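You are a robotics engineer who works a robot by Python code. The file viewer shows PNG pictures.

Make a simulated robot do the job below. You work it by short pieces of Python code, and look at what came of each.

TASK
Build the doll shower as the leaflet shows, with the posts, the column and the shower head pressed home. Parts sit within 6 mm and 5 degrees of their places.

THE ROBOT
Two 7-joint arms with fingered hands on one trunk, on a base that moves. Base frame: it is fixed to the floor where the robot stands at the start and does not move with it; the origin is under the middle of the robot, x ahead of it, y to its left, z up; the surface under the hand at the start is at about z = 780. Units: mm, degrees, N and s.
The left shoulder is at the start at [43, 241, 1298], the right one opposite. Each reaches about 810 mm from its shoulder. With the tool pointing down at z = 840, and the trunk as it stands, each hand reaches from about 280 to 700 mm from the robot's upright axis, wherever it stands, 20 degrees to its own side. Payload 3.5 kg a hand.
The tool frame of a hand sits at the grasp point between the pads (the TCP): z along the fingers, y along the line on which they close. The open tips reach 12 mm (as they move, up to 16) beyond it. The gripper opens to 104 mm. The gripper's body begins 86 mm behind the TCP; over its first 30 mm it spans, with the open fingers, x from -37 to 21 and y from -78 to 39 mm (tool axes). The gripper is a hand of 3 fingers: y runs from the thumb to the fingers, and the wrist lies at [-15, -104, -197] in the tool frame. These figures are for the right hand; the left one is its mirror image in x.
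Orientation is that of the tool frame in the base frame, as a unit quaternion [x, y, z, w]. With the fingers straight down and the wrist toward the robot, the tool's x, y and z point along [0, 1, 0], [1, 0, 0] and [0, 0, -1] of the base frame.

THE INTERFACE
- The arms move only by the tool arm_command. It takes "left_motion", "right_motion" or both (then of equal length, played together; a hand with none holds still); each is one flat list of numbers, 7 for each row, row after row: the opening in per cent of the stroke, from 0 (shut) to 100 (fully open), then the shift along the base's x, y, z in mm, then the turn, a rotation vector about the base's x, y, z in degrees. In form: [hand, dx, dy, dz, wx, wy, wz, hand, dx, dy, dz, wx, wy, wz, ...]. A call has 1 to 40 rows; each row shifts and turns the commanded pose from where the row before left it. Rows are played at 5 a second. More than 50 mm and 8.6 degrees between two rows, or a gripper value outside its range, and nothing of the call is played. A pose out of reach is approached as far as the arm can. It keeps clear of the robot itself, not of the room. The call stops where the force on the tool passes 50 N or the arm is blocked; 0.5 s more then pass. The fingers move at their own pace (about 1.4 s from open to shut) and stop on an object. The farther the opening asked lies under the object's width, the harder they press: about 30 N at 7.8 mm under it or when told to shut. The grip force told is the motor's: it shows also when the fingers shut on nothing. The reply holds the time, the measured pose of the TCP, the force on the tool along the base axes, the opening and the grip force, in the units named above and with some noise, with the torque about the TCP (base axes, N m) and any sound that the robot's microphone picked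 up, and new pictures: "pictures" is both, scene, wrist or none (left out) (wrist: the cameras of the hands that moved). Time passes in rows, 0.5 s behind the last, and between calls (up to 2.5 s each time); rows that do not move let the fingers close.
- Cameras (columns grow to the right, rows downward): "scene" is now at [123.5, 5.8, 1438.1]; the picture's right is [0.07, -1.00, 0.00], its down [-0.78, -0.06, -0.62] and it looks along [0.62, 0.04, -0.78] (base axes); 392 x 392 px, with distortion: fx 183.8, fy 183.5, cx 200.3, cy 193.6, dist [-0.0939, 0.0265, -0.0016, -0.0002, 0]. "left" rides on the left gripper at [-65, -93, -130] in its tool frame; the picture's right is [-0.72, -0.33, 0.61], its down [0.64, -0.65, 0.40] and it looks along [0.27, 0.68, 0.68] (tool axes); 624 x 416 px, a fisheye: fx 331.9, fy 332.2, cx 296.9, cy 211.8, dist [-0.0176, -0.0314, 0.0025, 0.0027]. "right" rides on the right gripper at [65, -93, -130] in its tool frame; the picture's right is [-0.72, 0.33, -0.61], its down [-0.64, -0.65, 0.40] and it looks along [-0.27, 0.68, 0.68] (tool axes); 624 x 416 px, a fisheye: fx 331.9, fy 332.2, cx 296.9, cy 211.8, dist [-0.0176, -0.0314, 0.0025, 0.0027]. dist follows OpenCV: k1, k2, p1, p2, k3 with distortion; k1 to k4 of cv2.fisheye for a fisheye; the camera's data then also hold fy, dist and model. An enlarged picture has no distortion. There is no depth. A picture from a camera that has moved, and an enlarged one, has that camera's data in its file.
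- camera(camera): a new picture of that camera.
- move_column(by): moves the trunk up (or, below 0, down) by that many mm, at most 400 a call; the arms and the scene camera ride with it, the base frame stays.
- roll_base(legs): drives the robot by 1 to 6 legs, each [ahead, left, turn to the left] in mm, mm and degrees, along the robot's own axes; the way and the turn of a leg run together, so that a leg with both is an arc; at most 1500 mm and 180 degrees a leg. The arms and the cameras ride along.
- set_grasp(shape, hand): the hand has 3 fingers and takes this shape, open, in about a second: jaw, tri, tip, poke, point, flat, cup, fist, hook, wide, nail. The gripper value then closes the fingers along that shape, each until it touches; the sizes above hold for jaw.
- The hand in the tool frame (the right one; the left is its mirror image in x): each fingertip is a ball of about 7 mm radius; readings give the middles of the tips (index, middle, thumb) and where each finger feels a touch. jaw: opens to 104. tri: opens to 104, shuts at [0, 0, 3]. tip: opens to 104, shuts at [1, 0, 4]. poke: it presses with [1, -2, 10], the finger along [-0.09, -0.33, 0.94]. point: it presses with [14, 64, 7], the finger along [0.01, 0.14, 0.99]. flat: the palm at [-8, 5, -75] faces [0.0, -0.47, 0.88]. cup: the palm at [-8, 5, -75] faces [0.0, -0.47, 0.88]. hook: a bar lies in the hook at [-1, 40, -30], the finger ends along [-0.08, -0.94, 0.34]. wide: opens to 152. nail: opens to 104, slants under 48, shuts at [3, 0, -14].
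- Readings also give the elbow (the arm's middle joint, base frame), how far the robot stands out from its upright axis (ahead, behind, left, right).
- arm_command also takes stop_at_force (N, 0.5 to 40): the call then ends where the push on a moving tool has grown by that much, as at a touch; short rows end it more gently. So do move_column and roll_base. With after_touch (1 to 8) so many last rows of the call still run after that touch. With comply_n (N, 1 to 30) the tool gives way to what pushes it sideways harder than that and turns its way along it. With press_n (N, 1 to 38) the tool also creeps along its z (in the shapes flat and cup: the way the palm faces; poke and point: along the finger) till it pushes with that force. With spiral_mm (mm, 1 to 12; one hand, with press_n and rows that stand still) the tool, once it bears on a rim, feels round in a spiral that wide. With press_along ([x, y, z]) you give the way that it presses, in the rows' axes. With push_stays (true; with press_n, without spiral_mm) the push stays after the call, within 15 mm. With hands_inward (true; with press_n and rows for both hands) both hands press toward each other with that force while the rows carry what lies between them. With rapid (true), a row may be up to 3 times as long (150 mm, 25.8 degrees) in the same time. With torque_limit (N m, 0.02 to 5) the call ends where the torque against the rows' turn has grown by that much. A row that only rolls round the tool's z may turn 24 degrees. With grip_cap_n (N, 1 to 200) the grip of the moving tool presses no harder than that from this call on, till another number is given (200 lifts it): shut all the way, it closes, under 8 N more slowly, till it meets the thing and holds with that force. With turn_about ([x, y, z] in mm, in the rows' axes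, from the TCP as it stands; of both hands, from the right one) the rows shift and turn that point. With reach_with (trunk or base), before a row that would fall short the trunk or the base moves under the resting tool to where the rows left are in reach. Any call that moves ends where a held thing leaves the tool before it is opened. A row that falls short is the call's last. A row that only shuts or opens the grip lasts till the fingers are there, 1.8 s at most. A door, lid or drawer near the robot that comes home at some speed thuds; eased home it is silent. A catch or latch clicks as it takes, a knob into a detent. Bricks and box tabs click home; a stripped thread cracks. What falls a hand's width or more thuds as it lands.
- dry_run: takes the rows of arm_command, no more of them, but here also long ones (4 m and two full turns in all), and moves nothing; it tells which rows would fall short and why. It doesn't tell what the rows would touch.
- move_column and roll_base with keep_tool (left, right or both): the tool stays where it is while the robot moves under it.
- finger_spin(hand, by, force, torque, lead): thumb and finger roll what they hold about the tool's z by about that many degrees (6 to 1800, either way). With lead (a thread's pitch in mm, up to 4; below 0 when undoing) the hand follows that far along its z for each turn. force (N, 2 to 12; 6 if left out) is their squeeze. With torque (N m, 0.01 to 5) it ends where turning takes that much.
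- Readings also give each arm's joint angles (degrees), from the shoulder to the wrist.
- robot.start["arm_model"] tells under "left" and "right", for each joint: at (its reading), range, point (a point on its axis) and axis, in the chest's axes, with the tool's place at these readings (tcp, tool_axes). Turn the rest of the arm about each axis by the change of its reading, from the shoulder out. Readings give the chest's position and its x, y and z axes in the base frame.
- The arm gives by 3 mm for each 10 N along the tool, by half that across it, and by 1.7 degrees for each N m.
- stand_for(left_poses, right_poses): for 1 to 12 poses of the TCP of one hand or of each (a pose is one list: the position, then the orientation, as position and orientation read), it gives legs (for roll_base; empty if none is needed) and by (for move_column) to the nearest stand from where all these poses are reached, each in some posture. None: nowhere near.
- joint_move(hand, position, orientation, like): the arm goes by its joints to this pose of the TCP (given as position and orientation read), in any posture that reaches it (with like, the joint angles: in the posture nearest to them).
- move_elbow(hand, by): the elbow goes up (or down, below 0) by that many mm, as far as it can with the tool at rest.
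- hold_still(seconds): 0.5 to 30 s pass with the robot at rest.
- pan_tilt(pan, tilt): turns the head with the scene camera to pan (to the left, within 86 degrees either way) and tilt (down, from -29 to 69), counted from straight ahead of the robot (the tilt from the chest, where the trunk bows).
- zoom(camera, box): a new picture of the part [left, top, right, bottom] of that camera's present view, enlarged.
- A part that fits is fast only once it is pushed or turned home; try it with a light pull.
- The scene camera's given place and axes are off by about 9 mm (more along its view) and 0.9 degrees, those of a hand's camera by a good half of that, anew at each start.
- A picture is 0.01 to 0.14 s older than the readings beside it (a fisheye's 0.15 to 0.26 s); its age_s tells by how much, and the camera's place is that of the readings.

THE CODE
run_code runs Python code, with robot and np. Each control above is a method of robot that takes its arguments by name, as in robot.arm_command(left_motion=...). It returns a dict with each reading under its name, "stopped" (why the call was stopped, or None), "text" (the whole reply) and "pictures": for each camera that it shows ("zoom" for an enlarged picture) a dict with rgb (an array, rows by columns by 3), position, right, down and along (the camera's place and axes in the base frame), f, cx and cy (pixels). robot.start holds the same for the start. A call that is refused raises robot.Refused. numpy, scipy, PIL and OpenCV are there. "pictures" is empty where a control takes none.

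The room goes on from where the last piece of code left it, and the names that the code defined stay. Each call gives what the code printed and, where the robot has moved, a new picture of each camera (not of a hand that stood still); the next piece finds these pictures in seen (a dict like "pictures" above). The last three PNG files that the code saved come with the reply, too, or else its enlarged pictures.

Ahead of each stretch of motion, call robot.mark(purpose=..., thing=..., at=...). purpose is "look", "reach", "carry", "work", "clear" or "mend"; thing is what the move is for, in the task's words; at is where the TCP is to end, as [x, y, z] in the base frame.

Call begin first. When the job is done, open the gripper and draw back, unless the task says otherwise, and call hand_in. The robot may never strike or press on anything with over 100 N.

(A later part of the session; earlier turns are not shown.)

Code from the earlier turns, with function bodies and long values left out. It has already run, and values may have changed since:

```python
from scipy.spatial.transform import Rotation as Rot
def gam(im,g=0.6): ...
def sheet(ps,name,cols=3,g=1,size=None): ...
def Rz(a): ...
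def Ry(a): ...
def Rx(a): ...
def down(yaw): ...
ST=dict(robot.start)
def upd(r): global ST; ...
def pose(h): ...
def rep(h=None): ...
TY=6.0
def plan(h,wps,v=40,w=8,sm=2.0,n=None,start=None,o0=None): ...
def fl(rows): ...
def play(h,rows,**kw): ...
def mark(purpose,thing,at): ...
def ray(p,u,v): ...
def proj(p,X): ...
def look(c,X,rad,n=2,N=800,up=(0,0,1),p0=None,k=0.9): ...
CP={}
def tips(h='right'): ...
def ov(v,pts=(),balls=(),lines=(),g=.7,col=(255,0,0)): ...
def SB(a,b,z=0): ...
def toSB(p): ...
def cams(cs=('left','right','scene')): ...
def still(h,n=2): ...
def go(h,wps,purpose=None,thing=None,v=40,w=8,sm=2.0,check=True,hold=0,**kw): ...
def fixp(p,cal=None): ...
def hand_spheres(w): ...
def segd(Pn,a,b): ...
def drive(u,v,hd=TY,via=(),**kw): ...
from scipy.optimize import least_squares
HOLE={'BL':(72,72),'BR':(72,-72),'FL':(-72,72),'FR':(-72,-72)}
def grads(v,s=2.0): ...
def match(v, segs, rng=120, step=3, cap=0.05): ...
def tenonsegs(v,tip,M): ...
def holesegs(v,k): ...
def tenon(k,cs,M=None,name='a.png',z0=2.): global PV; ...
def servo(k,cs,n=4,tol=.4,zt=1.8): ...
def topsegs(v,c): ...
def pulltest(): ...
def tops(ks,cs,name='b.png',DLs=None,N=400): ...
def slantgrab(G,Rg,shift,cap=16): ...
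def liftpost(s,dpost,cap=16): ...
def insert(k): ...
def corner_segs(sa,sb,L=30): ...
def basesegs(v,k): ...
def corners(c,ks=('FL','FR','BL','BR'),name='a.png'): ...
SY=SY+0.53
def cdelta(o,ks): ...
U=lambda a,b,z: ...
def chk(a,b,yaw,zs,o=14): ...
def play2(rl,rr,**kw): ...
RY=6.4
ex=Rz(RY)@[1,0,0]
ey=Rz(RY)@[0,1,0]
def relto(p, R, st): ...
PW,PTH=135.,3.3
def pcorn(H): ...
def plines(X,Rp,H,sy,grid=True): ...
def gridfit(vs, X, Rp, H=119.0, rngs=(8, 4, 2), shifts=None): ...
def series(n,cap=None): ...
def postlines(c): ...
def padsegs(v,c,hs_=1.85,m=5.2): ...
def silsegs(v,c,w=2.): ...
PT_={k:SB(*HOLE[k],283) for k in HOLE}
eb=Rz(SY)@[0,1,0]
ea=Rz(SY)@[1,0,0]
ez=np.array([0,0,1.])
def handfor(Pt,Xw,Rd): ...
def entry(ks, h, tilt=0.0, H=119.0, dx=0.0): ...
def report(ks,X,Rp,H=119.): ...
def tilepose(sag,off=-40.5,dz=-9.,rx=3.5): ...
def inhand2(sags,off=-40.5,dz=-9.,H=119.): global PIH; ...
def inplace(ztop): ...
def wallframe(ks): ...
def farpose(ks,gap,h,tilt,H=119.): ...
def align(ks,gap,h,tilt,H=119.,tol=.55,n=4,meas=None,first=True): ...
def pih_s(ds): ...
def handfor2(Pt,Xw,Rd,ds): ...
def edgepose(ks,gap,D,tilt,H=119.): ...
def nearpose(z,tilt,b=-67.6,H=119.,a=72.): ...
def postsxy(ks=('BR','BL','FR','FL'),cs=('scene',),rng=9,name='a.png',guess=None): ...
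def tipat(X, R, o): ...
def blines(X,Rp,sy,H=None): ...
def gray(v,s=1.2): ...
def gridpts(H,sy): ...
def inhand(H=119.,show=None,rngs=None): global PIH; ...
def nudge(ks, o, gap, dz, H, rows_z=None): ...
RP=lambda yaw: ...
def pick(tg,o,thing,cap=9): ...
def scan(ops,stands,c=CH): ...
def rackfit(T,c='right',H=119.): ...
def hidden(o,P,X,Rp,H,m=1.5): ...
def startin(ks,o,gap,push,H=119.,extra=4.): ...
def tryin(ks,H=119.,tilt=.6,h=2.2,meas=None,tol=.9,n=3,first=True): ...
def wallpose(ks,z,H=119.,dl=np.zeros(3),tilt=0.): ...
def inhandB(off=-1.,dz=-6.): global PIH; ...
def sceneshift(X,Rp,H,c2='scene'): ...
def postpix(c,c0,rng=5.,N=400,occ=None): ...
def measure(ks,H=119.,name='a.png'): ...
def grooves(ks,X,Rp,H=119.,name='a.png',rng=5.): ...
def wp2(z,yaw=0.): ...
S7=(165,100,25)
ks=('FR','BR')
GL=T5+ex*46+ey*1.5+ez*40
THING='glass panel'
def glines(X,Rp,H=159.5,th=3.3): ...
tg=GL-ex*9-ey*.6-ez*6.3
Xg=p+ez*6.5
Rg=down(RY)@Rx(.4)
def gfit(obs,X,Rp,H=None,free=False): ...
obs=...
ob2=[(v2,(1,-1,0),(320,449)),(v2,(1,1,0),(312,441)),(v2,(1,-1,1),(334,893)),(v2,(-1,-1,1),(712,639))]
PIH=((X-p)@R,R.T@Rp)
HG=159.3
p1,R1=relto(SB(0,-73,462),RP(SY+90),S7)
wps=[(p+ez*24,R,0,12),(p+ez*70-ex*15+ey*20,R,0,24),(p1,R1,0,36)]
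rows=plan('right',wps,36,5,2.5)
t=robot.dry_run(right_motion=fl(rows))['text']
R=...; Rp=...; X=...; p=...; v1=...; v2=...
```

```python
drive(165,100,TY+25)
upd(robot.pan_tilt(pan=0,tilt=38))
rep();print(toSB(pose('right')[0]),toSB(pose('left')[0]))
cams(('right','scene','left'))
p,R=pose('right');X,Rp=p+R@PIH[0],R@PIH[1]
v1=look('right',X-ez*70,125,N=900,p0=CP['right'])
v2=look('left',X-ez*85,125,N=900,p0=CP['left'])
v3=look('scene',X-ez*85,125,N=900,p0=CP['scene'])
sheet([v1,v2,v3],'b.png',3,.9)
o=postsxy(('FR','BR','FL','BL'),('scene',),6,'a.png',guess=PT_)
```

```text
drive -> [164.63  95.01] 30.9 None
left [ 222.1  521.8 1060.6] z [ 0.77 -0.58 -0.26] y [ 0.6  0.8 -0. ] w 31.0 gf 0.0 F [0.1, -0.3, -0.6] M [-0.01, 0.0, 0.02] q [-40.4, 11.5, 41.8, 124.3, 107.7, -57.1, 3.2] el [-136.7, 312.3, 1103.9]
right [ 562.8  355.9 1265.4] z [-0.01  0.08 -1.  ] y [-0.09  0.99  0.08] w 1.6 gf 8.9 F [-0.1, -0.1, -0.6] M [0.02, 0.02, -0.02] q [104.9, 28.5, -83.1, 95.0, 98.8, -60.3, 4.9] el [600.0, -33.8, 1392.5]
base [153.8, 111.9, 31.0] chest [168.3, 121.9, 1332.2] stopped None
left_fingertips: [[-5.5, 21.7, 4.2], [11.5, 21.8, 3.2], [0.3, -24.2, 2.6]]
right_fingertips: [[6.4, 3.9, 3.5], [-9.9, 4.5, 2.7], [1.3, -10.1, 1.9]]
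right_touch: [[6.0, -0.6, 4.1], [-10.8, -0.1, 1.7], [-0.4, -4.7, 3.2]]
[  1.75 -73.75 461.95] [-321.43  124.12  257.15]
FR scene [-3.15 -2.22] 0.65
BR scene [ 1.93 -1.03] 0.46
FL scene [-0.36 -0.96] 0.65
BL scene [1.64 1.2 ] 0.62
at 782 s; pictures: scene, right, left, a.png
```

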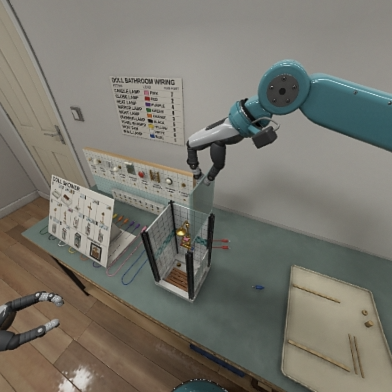

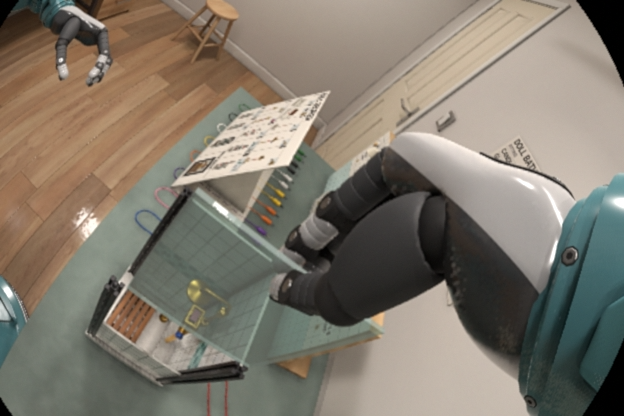

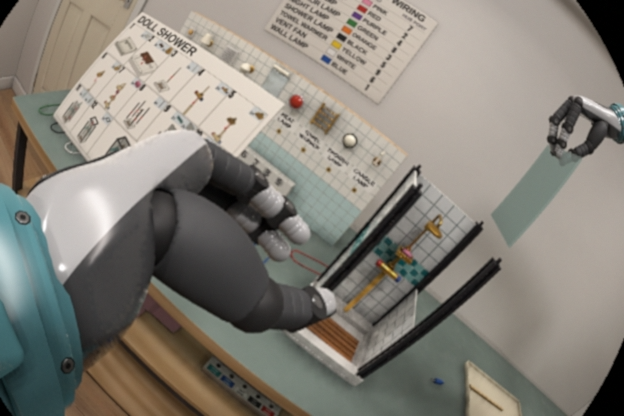

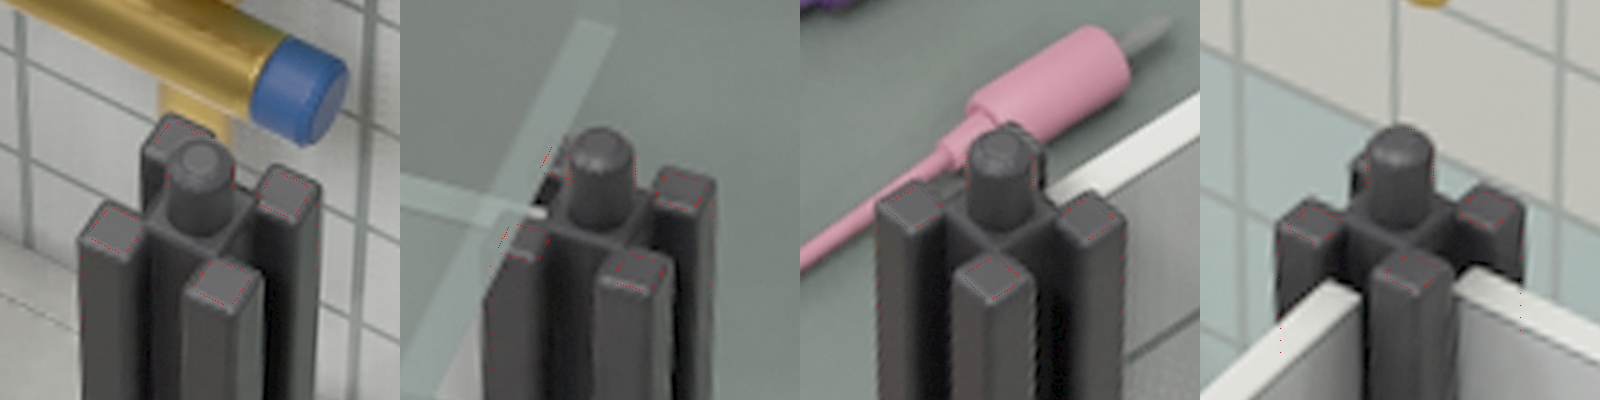

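```python
for k in ('FR','BR','FL','BL'): PT_[k]=o[k,'scene']
pl,Rl=pose('left')
for yaw,pitch in ((0,0),(15,0),(25,0),(0,20),(15,20)):
    R1=Rz(yaw)@Rl@Ry(-pitch if (Rl@Ry(-pitch))[2,2]<Rl[2,2] else pitch)
    tip=SB(-75.2-8-7-6,-74,274)
    p1=tip-R1@[-6,7,4]
    rows=plan('left',[(p1,R1,0)],40,8,1.)
    t=robot.dry_run(left_motion=fl(rows))['text']
    S=hand_spheres(0)*[-1,1,1,1];Cc=S[:,:3]@R1.T+p1
    print(yaw,pitch,t[:300],{k:round((segd(Cc,SB(*HOLE[k],0),SB(*HOLE[k],292))-S[:,3]-8).min(),1) for k in ('FR','FL')}, 'max a',max(toSB(c)[0]+r for c,r in zip(Cc,S[:,3])))
```

```text
0 0 every row is in reach
left fingertips at the last pose, as now bent (base frame): [[474.0, 356.0, 1077.0], [471.0, 358.0, 1061.0], [445.0, 320.0, 1072.0]] {'FR': np.float64(9.0), 'FL': np.float64(82.4)} max a -88.91526219140263
15 0 every row is in reach
left fingertips at the last pose, as now bent (base frame): [[471.0, 358.0, 1077.0], [467.0, 360.0, 1061.0], [452.0, 316.0, 1072.0]] {'FR': np.float64(9.1), 'FL': np.float64(99.9)} max a -89.05871698602526
25 0 left hand would fall short: row 8, 9 (row 8: the arm would meet the robot's body; short by 12.0 mm and 1.0 degrees; the last pose is in reach with the trunk moved by 50.0 mm; with reach_with the robot looks for a place from which the rows are in reach)
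left fingertips at the last pose, as now bent ( {'FR': np.float64(9.2), 'FL': np.float64(106.2)} max a -89.12228724426187
0 20 left hand would fall short: row 5, 6, 7 (row 5: joint 4 at its end (1 is at the shoulder); short by 8.0 mm and 1.0 degrees; another posture of the arm reaches the last pose; with reach_with the robot looks for a place from which the rows are in reach)
left fingertips at the last pose, as now bent (b {'FR': np.float64(8.8), 'FL': np.float64(84.1)} max a -87.68379516421204
15 20 left hand would fall short: row 4, 5, 6, 7, 8, 9 (row 4: joint 4 at its end (1 is at the shoulder); short by 10.0 mm and 1.0 degrees; another posture of the arm reaches the last pose; with reach_with the robot looks for a place from which the rows are in reach)
left fingertips at the last pose, as n {'FR': np.float64(9.0), 'FL': np.float64(99.8)} max a -88.92728455751092
at 782 s; pictures: scene
```

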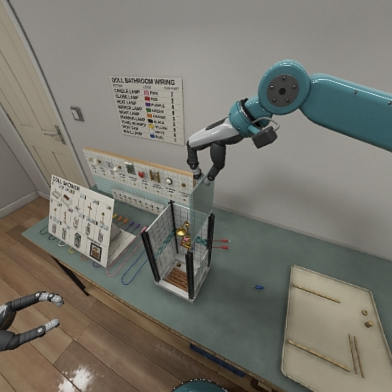

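```python
RLp=Rz(10)@Rl
tip=SB(-75.2-8-7.5-7,-76,276)
p1=tip-RLp@[-6,9,4]
go('left',[(p1,RLp,4)],'reach','front right post',v=34,w=6,sm=2.,hold=2)
rep('left');print([np.round(toSB(t),1) for t in tips('left')])
cams(('left','scene','right'))
sheet([ov(look(c,SB(-85,-74,280),45,N=600,p0=CP[c]),balls=[(t,7.5) for t in tips('left')],pts=[PT_['FR']]) for c in ('scene','right','left')],'a.png',3)
```

```text
left [ 455.1  336.9 1072.3] z [ 0.86 -0.44 -0.26] y [0.45 0.89 0.  ] w 2.1 gf 0.0 F [0.2, 0.8, -0.7] M [0.03, -0.02, 0.03] q [-18.7, 11.0, -29.8, 135.6, -20.5, -35.0, 98.5] el [-35.3, 329.8, 1037.6]
base [153.8, 111.9, 31.0] chest [170.6, 123.5, 1323.4] stopped None
left_mean force: [-0.11, 0.03, -0.31]
left_fingertips: [[-6.1, 9.0, 3.7], [11.4, 9.1, 4.1], [-0.7, -10.0, 1.9]]
right_mean force: [0.03, 0.26, -0.53]
right_touch: [[6.0, -1.5, 4.1], [-10.4, -0.1, 2.0], [1.3, -5.3, 2.5]]
left joints allow a turn about the tool's z of: [300.0, -20.0]
[array([-98.1, -77.5, 273.8]), array([-101.5,  -75.1,  256.8]), array([-110.9,  -91.8,  269. ])]
at 786 s; pictures: scene, left, a.png
```

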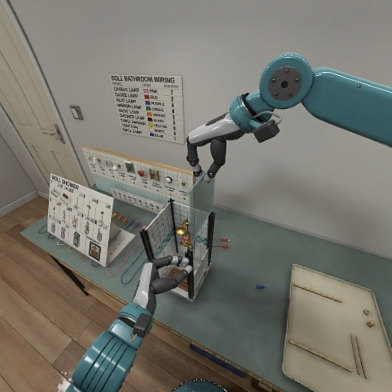

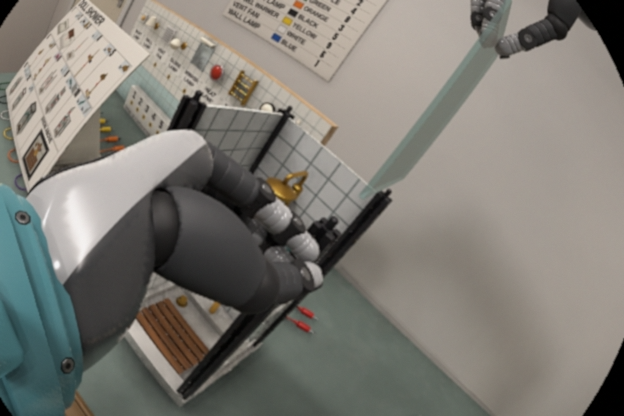

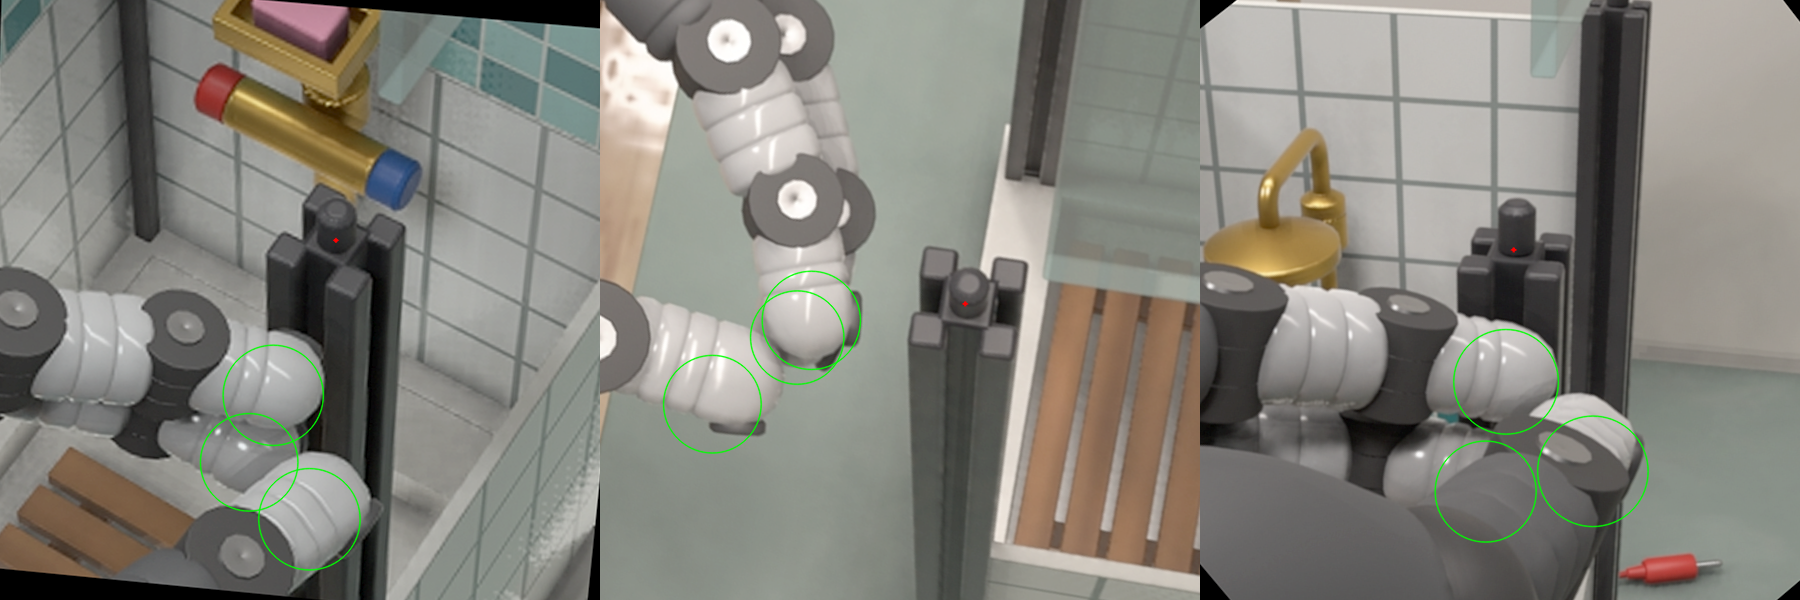

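```python
mark('mend','front right post',pose('left')[0]+ea*9.8)
rows=[[4,*(ea*4.0-eb*.5),0,0,0],[4,*(ea*3.0),0,0,0],[4,*(ea*1.6+eb*.7),0,0,0],[4,*(ea*1.2+eb*.7),0,0,0],[4,0,0,0,0,0,0],[4,*(-ea*4),0,0,0],[4,0,0,0,0,0,0]]
play('left',rows)
print([np.round(toSB(t),1) for t in tips('left')])
cams(('left','scene','right'))
o=postsxy(('FR','BR'),('scene','right','left'),7,'a.png',guess=PT_)
sheet([ov(look(c,SB(-85,-74,280),45,N=600,p0=CP[c]),balls=[(t,7.5) for t in tips('left')],pts=[PT_['FR']]) for c in ('scene','right','left')],'b.png',3)
```

```text
[array([-93.1, -78. , 276.1]), array([-96.6, -75.6, 259.1]), array([-106. ,  -92.3,  271.3])]
FR scene [ 0.52 -1.48] 0.66
FR right [ 0.5  -0.63] 0.75
FR left [-5.15 -3.25] 0.63
BR scene [ 1.96 -1.11] 0.52
BR right [ 2.4  -0.34] 0.46
BR left [-6.64 -2.62] 0.84
at 787 s; pictures: scene, left, a.png, b.png
```

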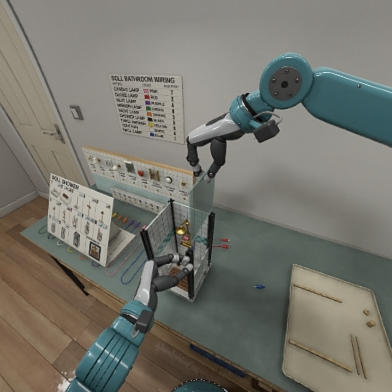

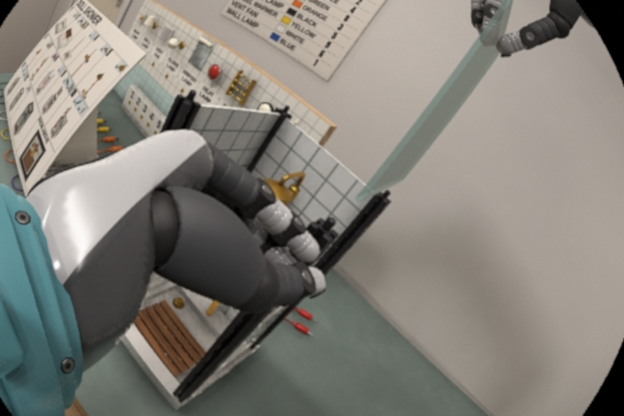

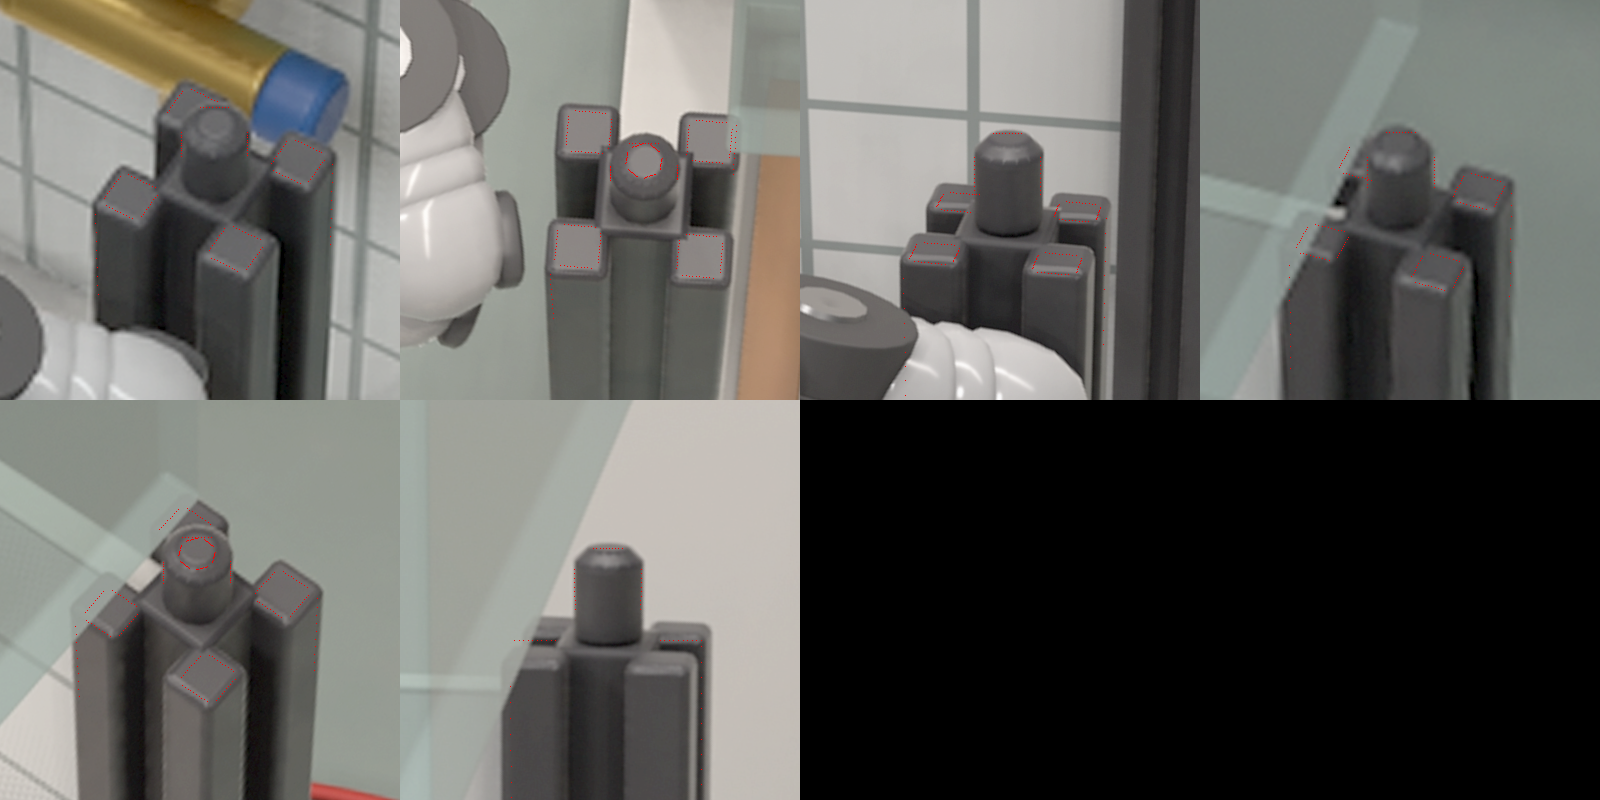

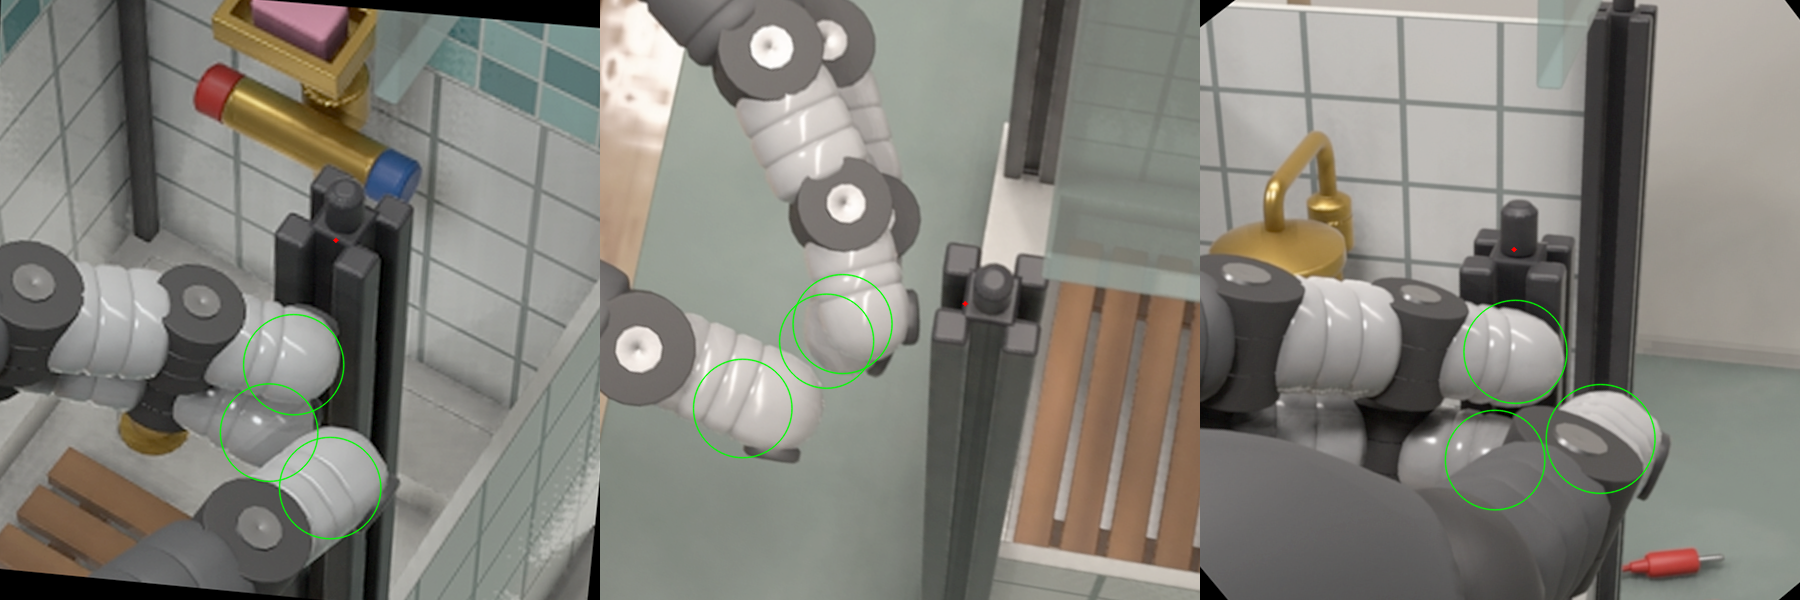

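```python
PT_['FR']=SB(-71.5,-73.2,284);PT_['BR']=SB(74.0,-73.0,284)
def grid_(im,step=50):
    im=im.copy()
    for i in range(0,im.shape[0],step):
        im[i,:8]=(255,255,0);im[:8,i]=(255,255,0)
    return im
def gviews(name='a.png',spec=(('right',1,0),('right',-1,0),('right',1,1),('right',-1,1),('left',1,1),('left',-1,1),('scene',1,1),('scene',-1,1)),rad=14,over=False):
    p,R=pose('right');X,Rp=p+R@PIH[0],R@PIH[1];vs=[]
    for c,sx,sz in spec: vs.append(look(c,X+Rp@[sx*PW/2,0,sz*HG],rad,N=400,p0=CP[c]))
    sheet([ov(v,lines=glines(X,Rp,HG),g=.9) if over else gam(v['rgb'],.9) for v in vs],name,4);return vs
vs=gviews()
```

```text
at 787 s; pictures: a.png
```

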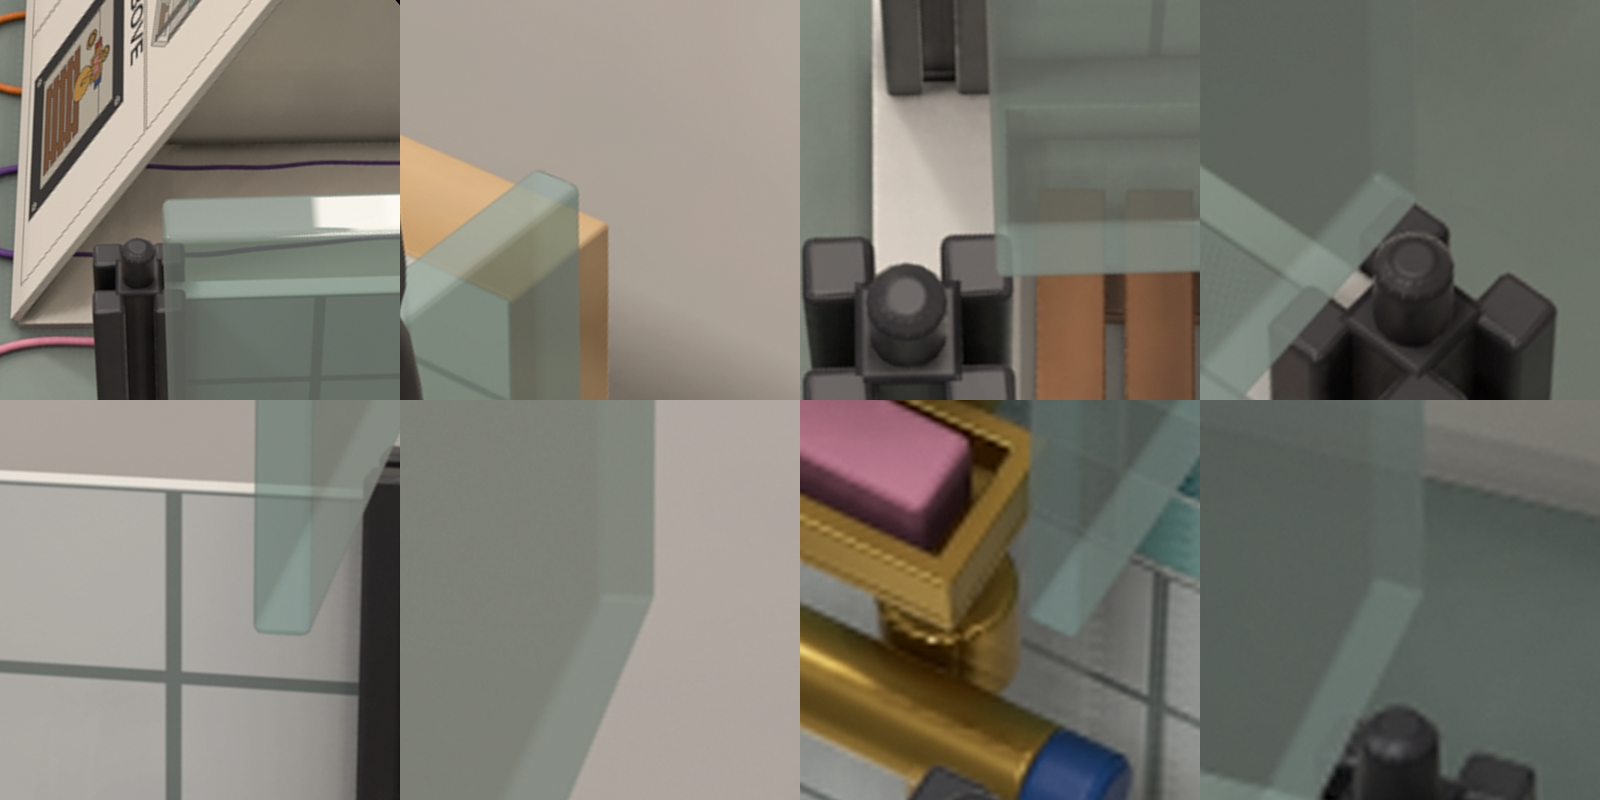

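```python
GT=4.0
def gfit(obs,X,Rp,free=False):
    def res(x):
        R_=Rot.from_rotvec(np.radians(x[3:6])).as_matrix()@Rp;o=[]
        for v,(sx,sy,sz),q in obs:
            o+=list((proj(v,X+x[:3]+R_@[sx*(PW+(x[7] if free else 0))/2,sy*GT/2,sz*(HG+(x[6] if free else 0))])[0]-q)/14)
        return np.r_[o,x*.003]
    s=least_squares(res,np.zeros(8));print(np.round(s.x,2),'res',np.round(np.abs(s.fun[:-8]).max(),2))
    return X+s.x[:3],Rot.from_rotvec(np.radians(s.x[3:6])).as_matrix()@Rp
def glines(X,Rp,H=159.3,th=4.):
    return [np.array([[-PW/2,sy*th/2,0],[PW/2,sy*th/2,0],[PW/2,sy*th/2,H],[-PW/2,sy*th/2,H],[-PW/2,sy*th/2,0]])@Rp.T+X for sy in (-1,1)]
SPEC=(('right',1,0),('right',-1,0),('right',1,1),('right',-1,1),('left',1,1),('left',-1,1),('scene',1,1),('scene',-1,1))
def gpose(vs,picks):
    global PIH
    p,R=pose('right');obs=[(vs[i],(SPEC[i][1],sy,SPEC[i][2]),q) for i in range(4) for sy,q in zip((1,-1),picks[i]) if q is not None]
    X,Rp=gfit(obs,p+R@PIH[0],R@PIH[1]);PIH=((X-p)@R,R.T@Rp);print('in hand',np.round(PIH[0],1),np.round(np.degrees(Rot.from_matrix(PIH[1]).as_rotvec()),2));return X,Rp
def rayc(v,q):
    v=fixp(v);d=np.array(v['along'])+np.array(v['right'])*(q[0]-v['cx'])/v['f']+np.array(v['down'])*(q[1]-v['cy'])/v['f'];return np.array(v['position'],float),d/np.linalg.norm(d)
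def grel(vs,picks,X,Rp,name='b.png',use=('right','left','scene'),rng=3.5):
    ims=[]
    for k,sx in zip(ks,(1,-1)):
        A_=np.zeros((3,3));b_=np.zeros(3);rs=[]
        for c in use:
            i=SPEC.index((c,sx,1));sh=[]
            for sy,q in zip((1,-1),picks[i]):
                if q is None: continue
                o_,d=rayc(vs[i],q);e=X+Rp@[sx*PW/2,sy*GT/2,HG]-o_;sh.append(e-d*(e@d))
            if not sh: continue
            sh=np.mean(sh,0)
            v,q,s,im=postpix(c,PT_[k]-sh,rng);ims.append(im)
            o_,d=rayc(v,q);o_=o_+sh;M_=np.eye(3)-np.outer(d,d);A_+=M_;b_+=M_@o_;rs.append((c,M_,o_,s,sh))
        P_=np.linalg.solve(A_,b_);PT_[k]=P_
        print(k,np.round(toSB(P_),2),[(c,round(float(np.linalg.norm(M_@(P_-o_))),2),round(float(s),2),round(float(np.linalg.norm(sh)),1)) for c,M_,o_,s,sh in rs])
    sheet(ims,name,len(use));print('span',np.linalg.norm((PT_[ks[0]]-PT_[ks[1]])[:2]));return report(ks,X,Rp,HG)
picks=[((163,200),(163,243)),((140,169),(180,186)),((203,224),(198,277)),((178,172),(218,202)),((253,234),(311,235)),((200,196),(255,198)),((228,220),(274,237)),((178,180),(224,194))]
print(np.linalg.norm(rayc(vs[0],(163,200))[1]-ray(vs[0],163,200)[1]) if True else 0)
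X,Rp=gpose(vs,picks)
oo=grel(vs,picks,X,Rp)
```

```text
0.0
[-2.45 -0.57  1.38 -0.54 -0.91  1.63  0.    0.  ] res 0.42
in hand [ 0.8 -1.4 -7.2] [ 4.24 -0.78 -0.93]
FR [-71.49 -72.69 283.9 ] [('right', 0.25, 0.76, 0.2), ('left', 0.44, 0.6, 3.1), ('scene', 0.54, 0.63, 0.6)]
BR [ 75.14 -72.12 283.34] [('right', 0.22, 0.46, 0.2), ('left', 0.36, 0.84, 2.8), ('scene', 0.49, 0.48, 0.7)]
span 146.62985701403426
corners (gap to groove bottom, across, height) [[3.02, -3.04, 25.16], [1.22, -2.25, 27.3]] lean [-0.2 -0.7 -0.3]
at 787 s; pictures: b.png
```

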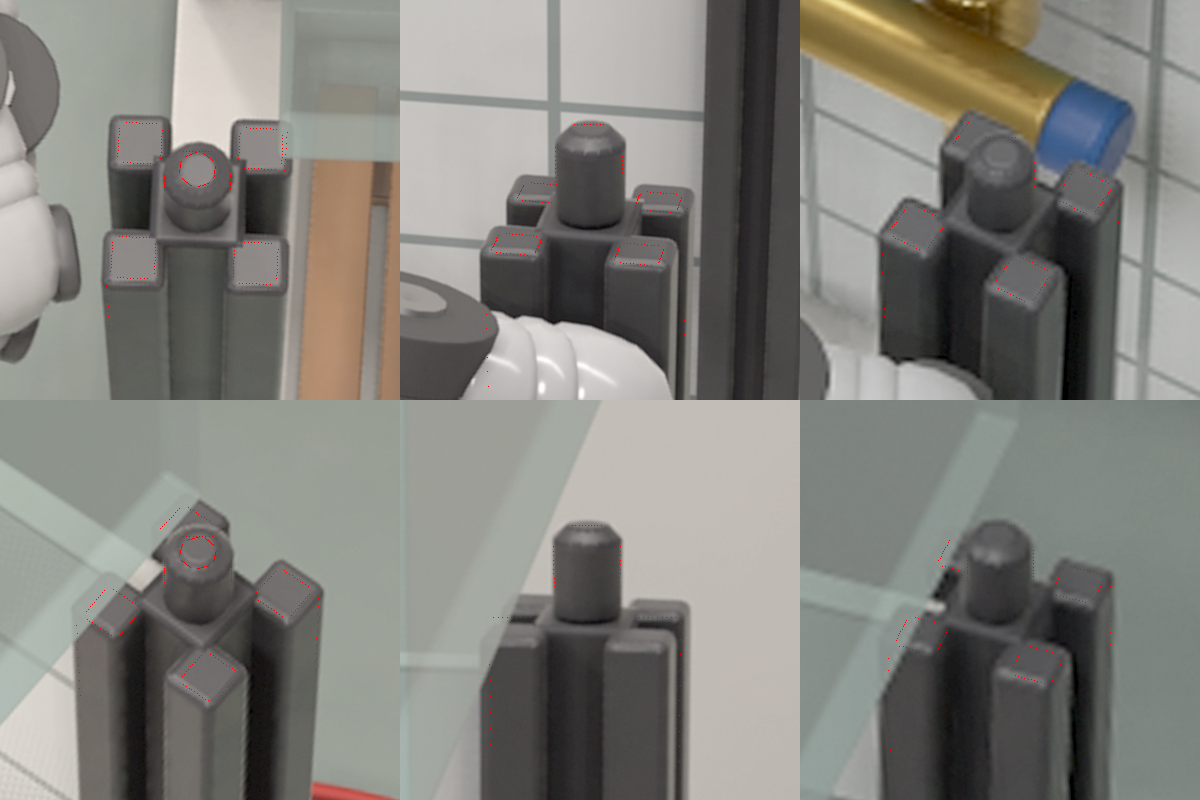

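```python
p1,R1=farpose(ks,2.0,2.5,.6,HG)
go('right',[(p1,R1,0)],'carry',THING,v=6,w=1.,sm=1.2,hold=3)
cams(('right','left','scene'))
vs=gviews()
```

```text
at 789 s; pictures: scene, right, a.png
```

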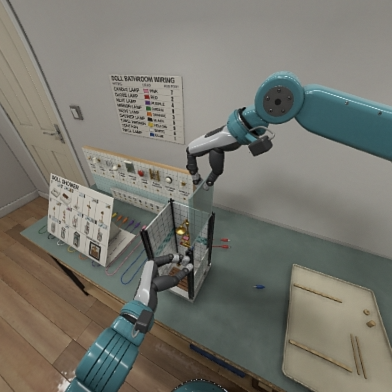

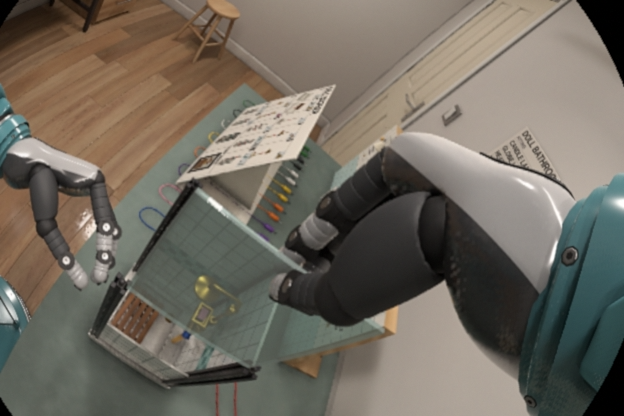

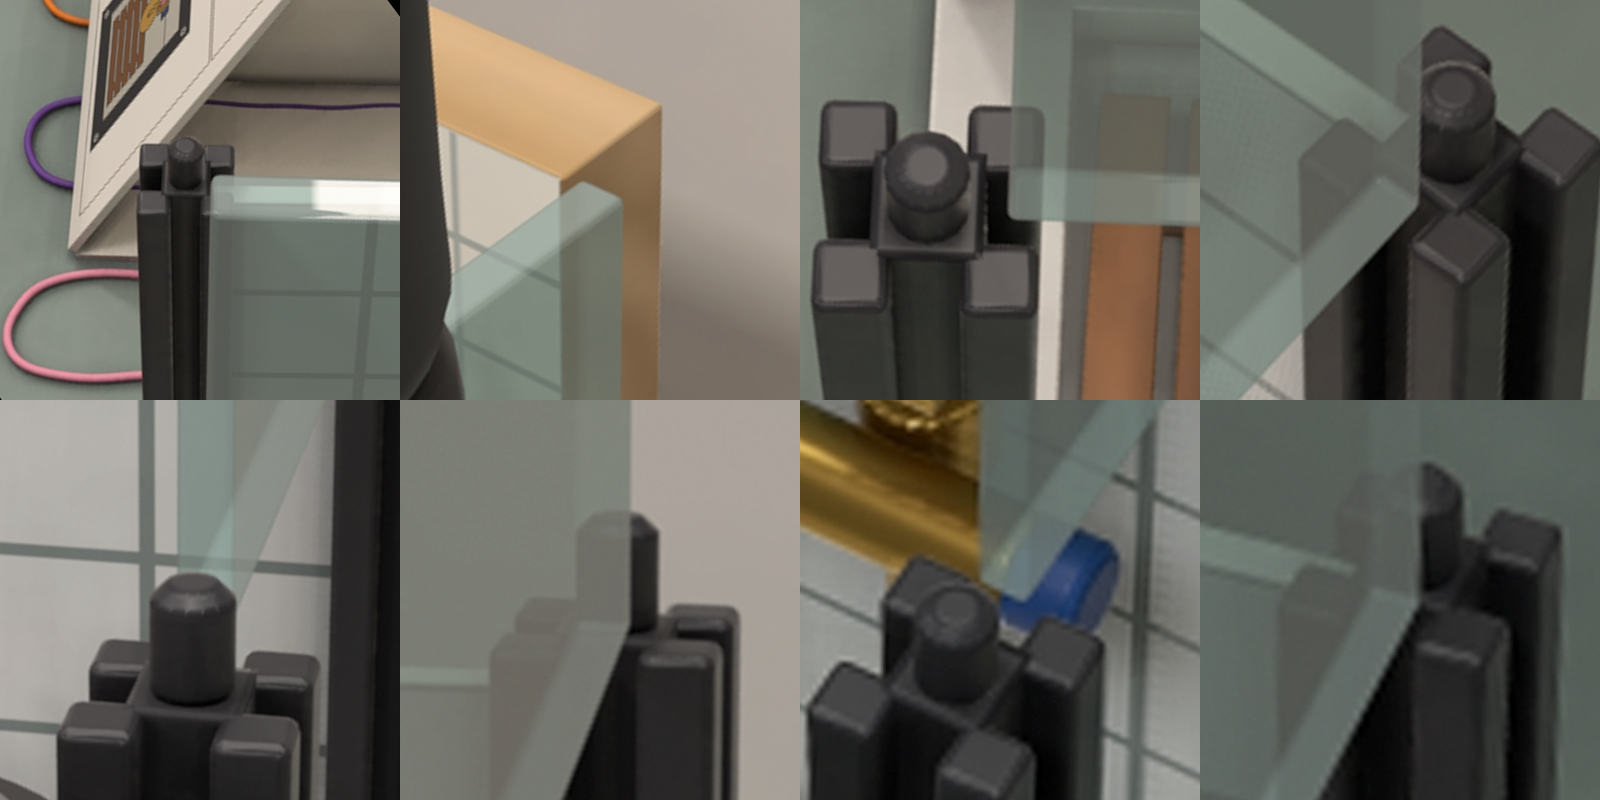

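```python
picks=[((212,176),(211,218)),((183,180),(224,198)),((212,168),(207,219)),((178,174),(219,206)),((179,211),(233,212)),((179,222),(231,224)),((180,184),(227,202)),((175,192),(221,206))]
X,Rp=gpose(vs,picks)
oo=grel(vs,picks,X,Rp)
```

```text
[0.84 0.27 0.25 0.08 0.1  0.11 0.   0.  ] res 0.2
in hand [-0.1 -1.2 -7.5] [ 4.16 -0.68 -1.04]
FR [-71.47 -73.51 283.77] [('right', 0.12, 0.72, 0.1), ('left', 0.33, 0.64, 1.6), ('scene', 0.41, 0.65, 0.4)]
BR [ 75.04 -72.7  283.77] [('right', 0.17, 0.27, 0.1), ('left', 0.13, 0.36, 2.1), ('scene', 0.28, 0.34, 0.6)]
span 146.51622032205793
corners (gap to groove bottom, across, height) [[2.02, -0.31, 3.85], [2.1, 0.09, 2.46]] lean [-0.   0.6 -0.2]
at 789 s; pictures: b.png
```

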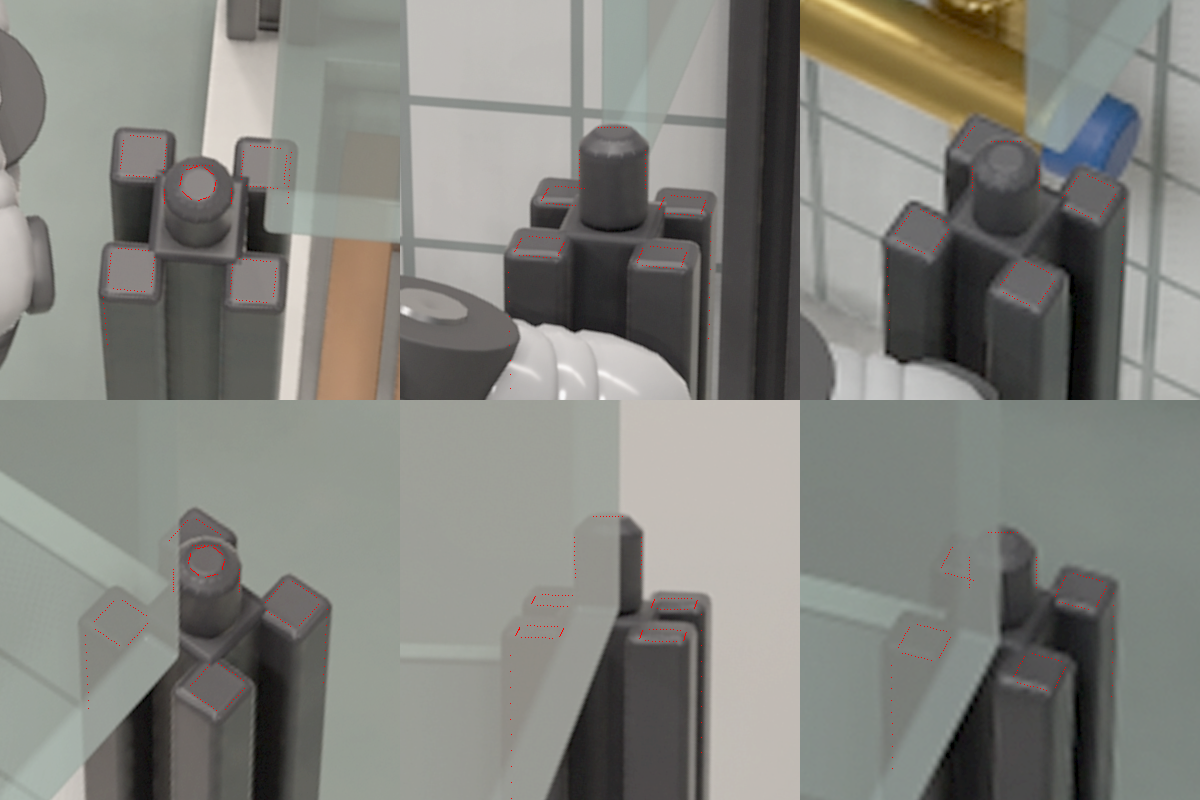

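```python
mark('carry',THING,pose('right')[0]-ez*6)
d=eb*.15
play('right',[[0,d[0],d[1],-3,0,0,0],[0,0,0,-3,0,0,0]]+still('right',2))
print(ST['right_wrist_force'],ST['right_mean force'])
cams(('right','left','scene'))
vs=gviews()
```

```text
[0.1, 0.0, -0.4] [0.39, 0.03, -0.88]
at 790 s; pictures: scene, right, a.png
```

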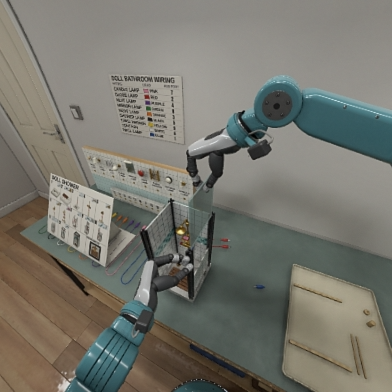

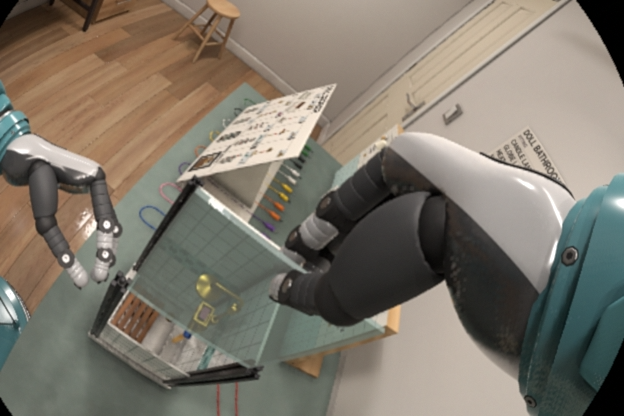

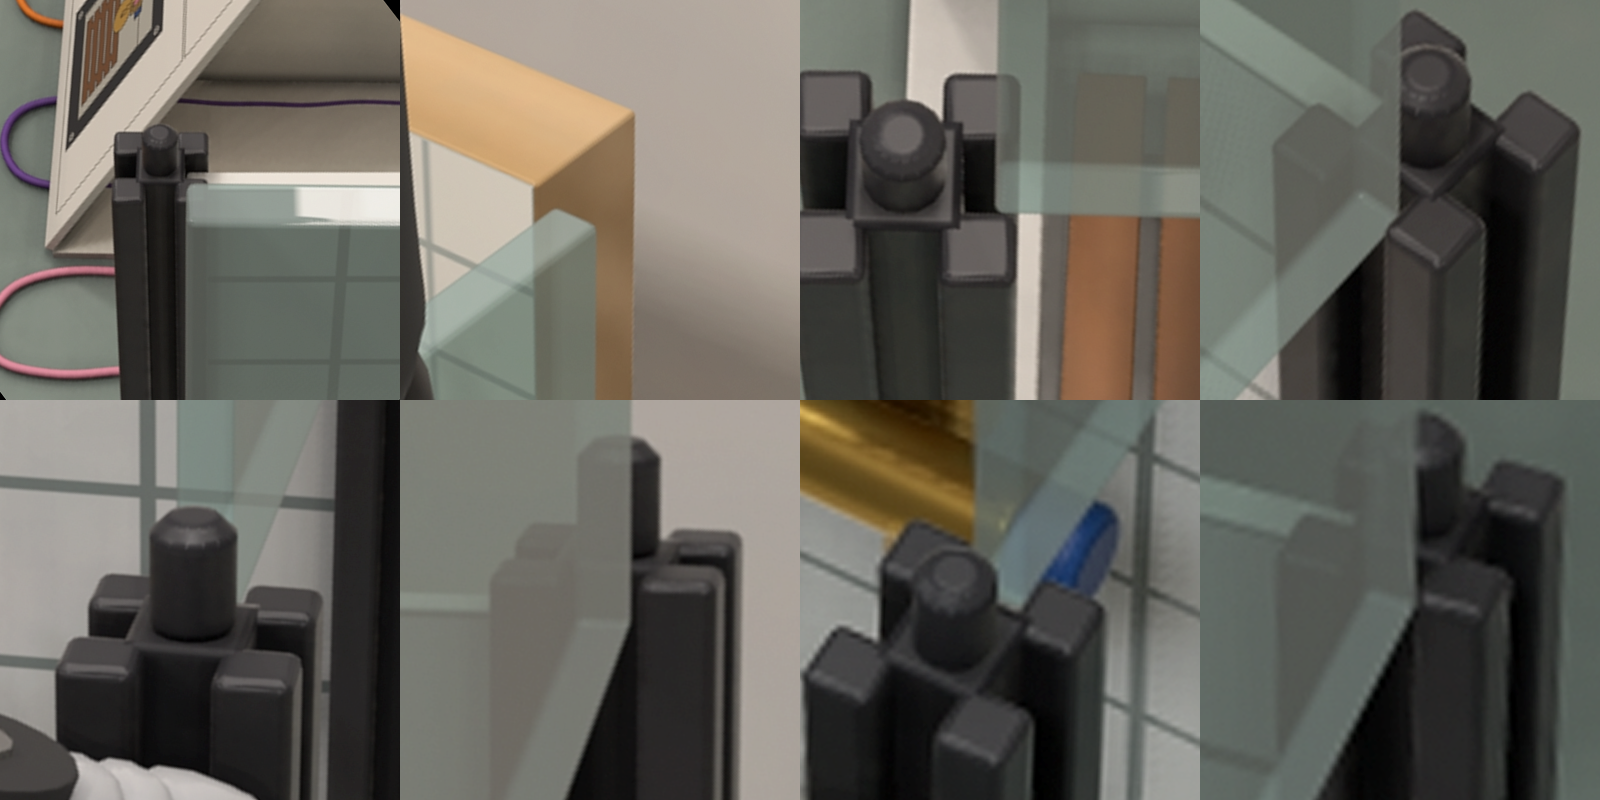

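```python
dl=((PT_['FR']+PT_['BR'])/2-SB(0,-72,0))*[1,1,0]
wps=[]
for z in (265,235,190,127):
    f=z/283.
    p1,R1=wallpose(ks,z,HG,dl*f,tilt=.3*f);wps.append((p1,R1,0,{265:6,235:10}.get(z,16)))
rows=plan('right',wps,20,3,1.5)
t=robot.dry_run(right_motion=fl(rows))['text'];print(len(rows),t,np.round(rows[:4],2))
assert 'fall short' not in t
mark('carry',THING,wallpose(ks,119,HG)[0])
r=play('right',rows)
print(ST['right_wrist_force'],ST.get('right_touch'),toSB(pose('right')[0]))
cams(('right','left','scene'))
p,R=pose('right');X,Rp=p+R@PIH[0],R@PIH[1]
sheet([ov(look(c,SB(0,-72,200),115,N=800,p0=CP[c]),lines=glines(X,Rp,HG),g=.8) for c in ('right','scene')],'b.png',2)
vs=gviews()
```

```text
14 every row is in reach
right fingertips at the last pose, as now bent (base frame): [[555.0, 363.0, 1078.0], [571.0, 365.0, 1079.0], [561.0, 349.0, 1079.0]] [[ 0.   -0.13  0.04 -2.11 -0.   -0.04 -0.05]
 [ 0.   -0.33  0.1  -5.34 -0.   -0.1  -0.12]
 [ 0.   -0.36  0.11 -6.14 -0.01 -0.11 -0.13]
 [ 0.   -0.23  0.07 -8.04 -0.   -0.06 -0.07]]
[0.4, 0.7, -1.5] [[5.9, -0.3, 3.6], [-9.6, -0.1, 1.4], [0.8, -4.9, 3.6]] [  0.87 -70.35 277.25]
at 793 s; pictures: scene, right, b.png, a.png
```

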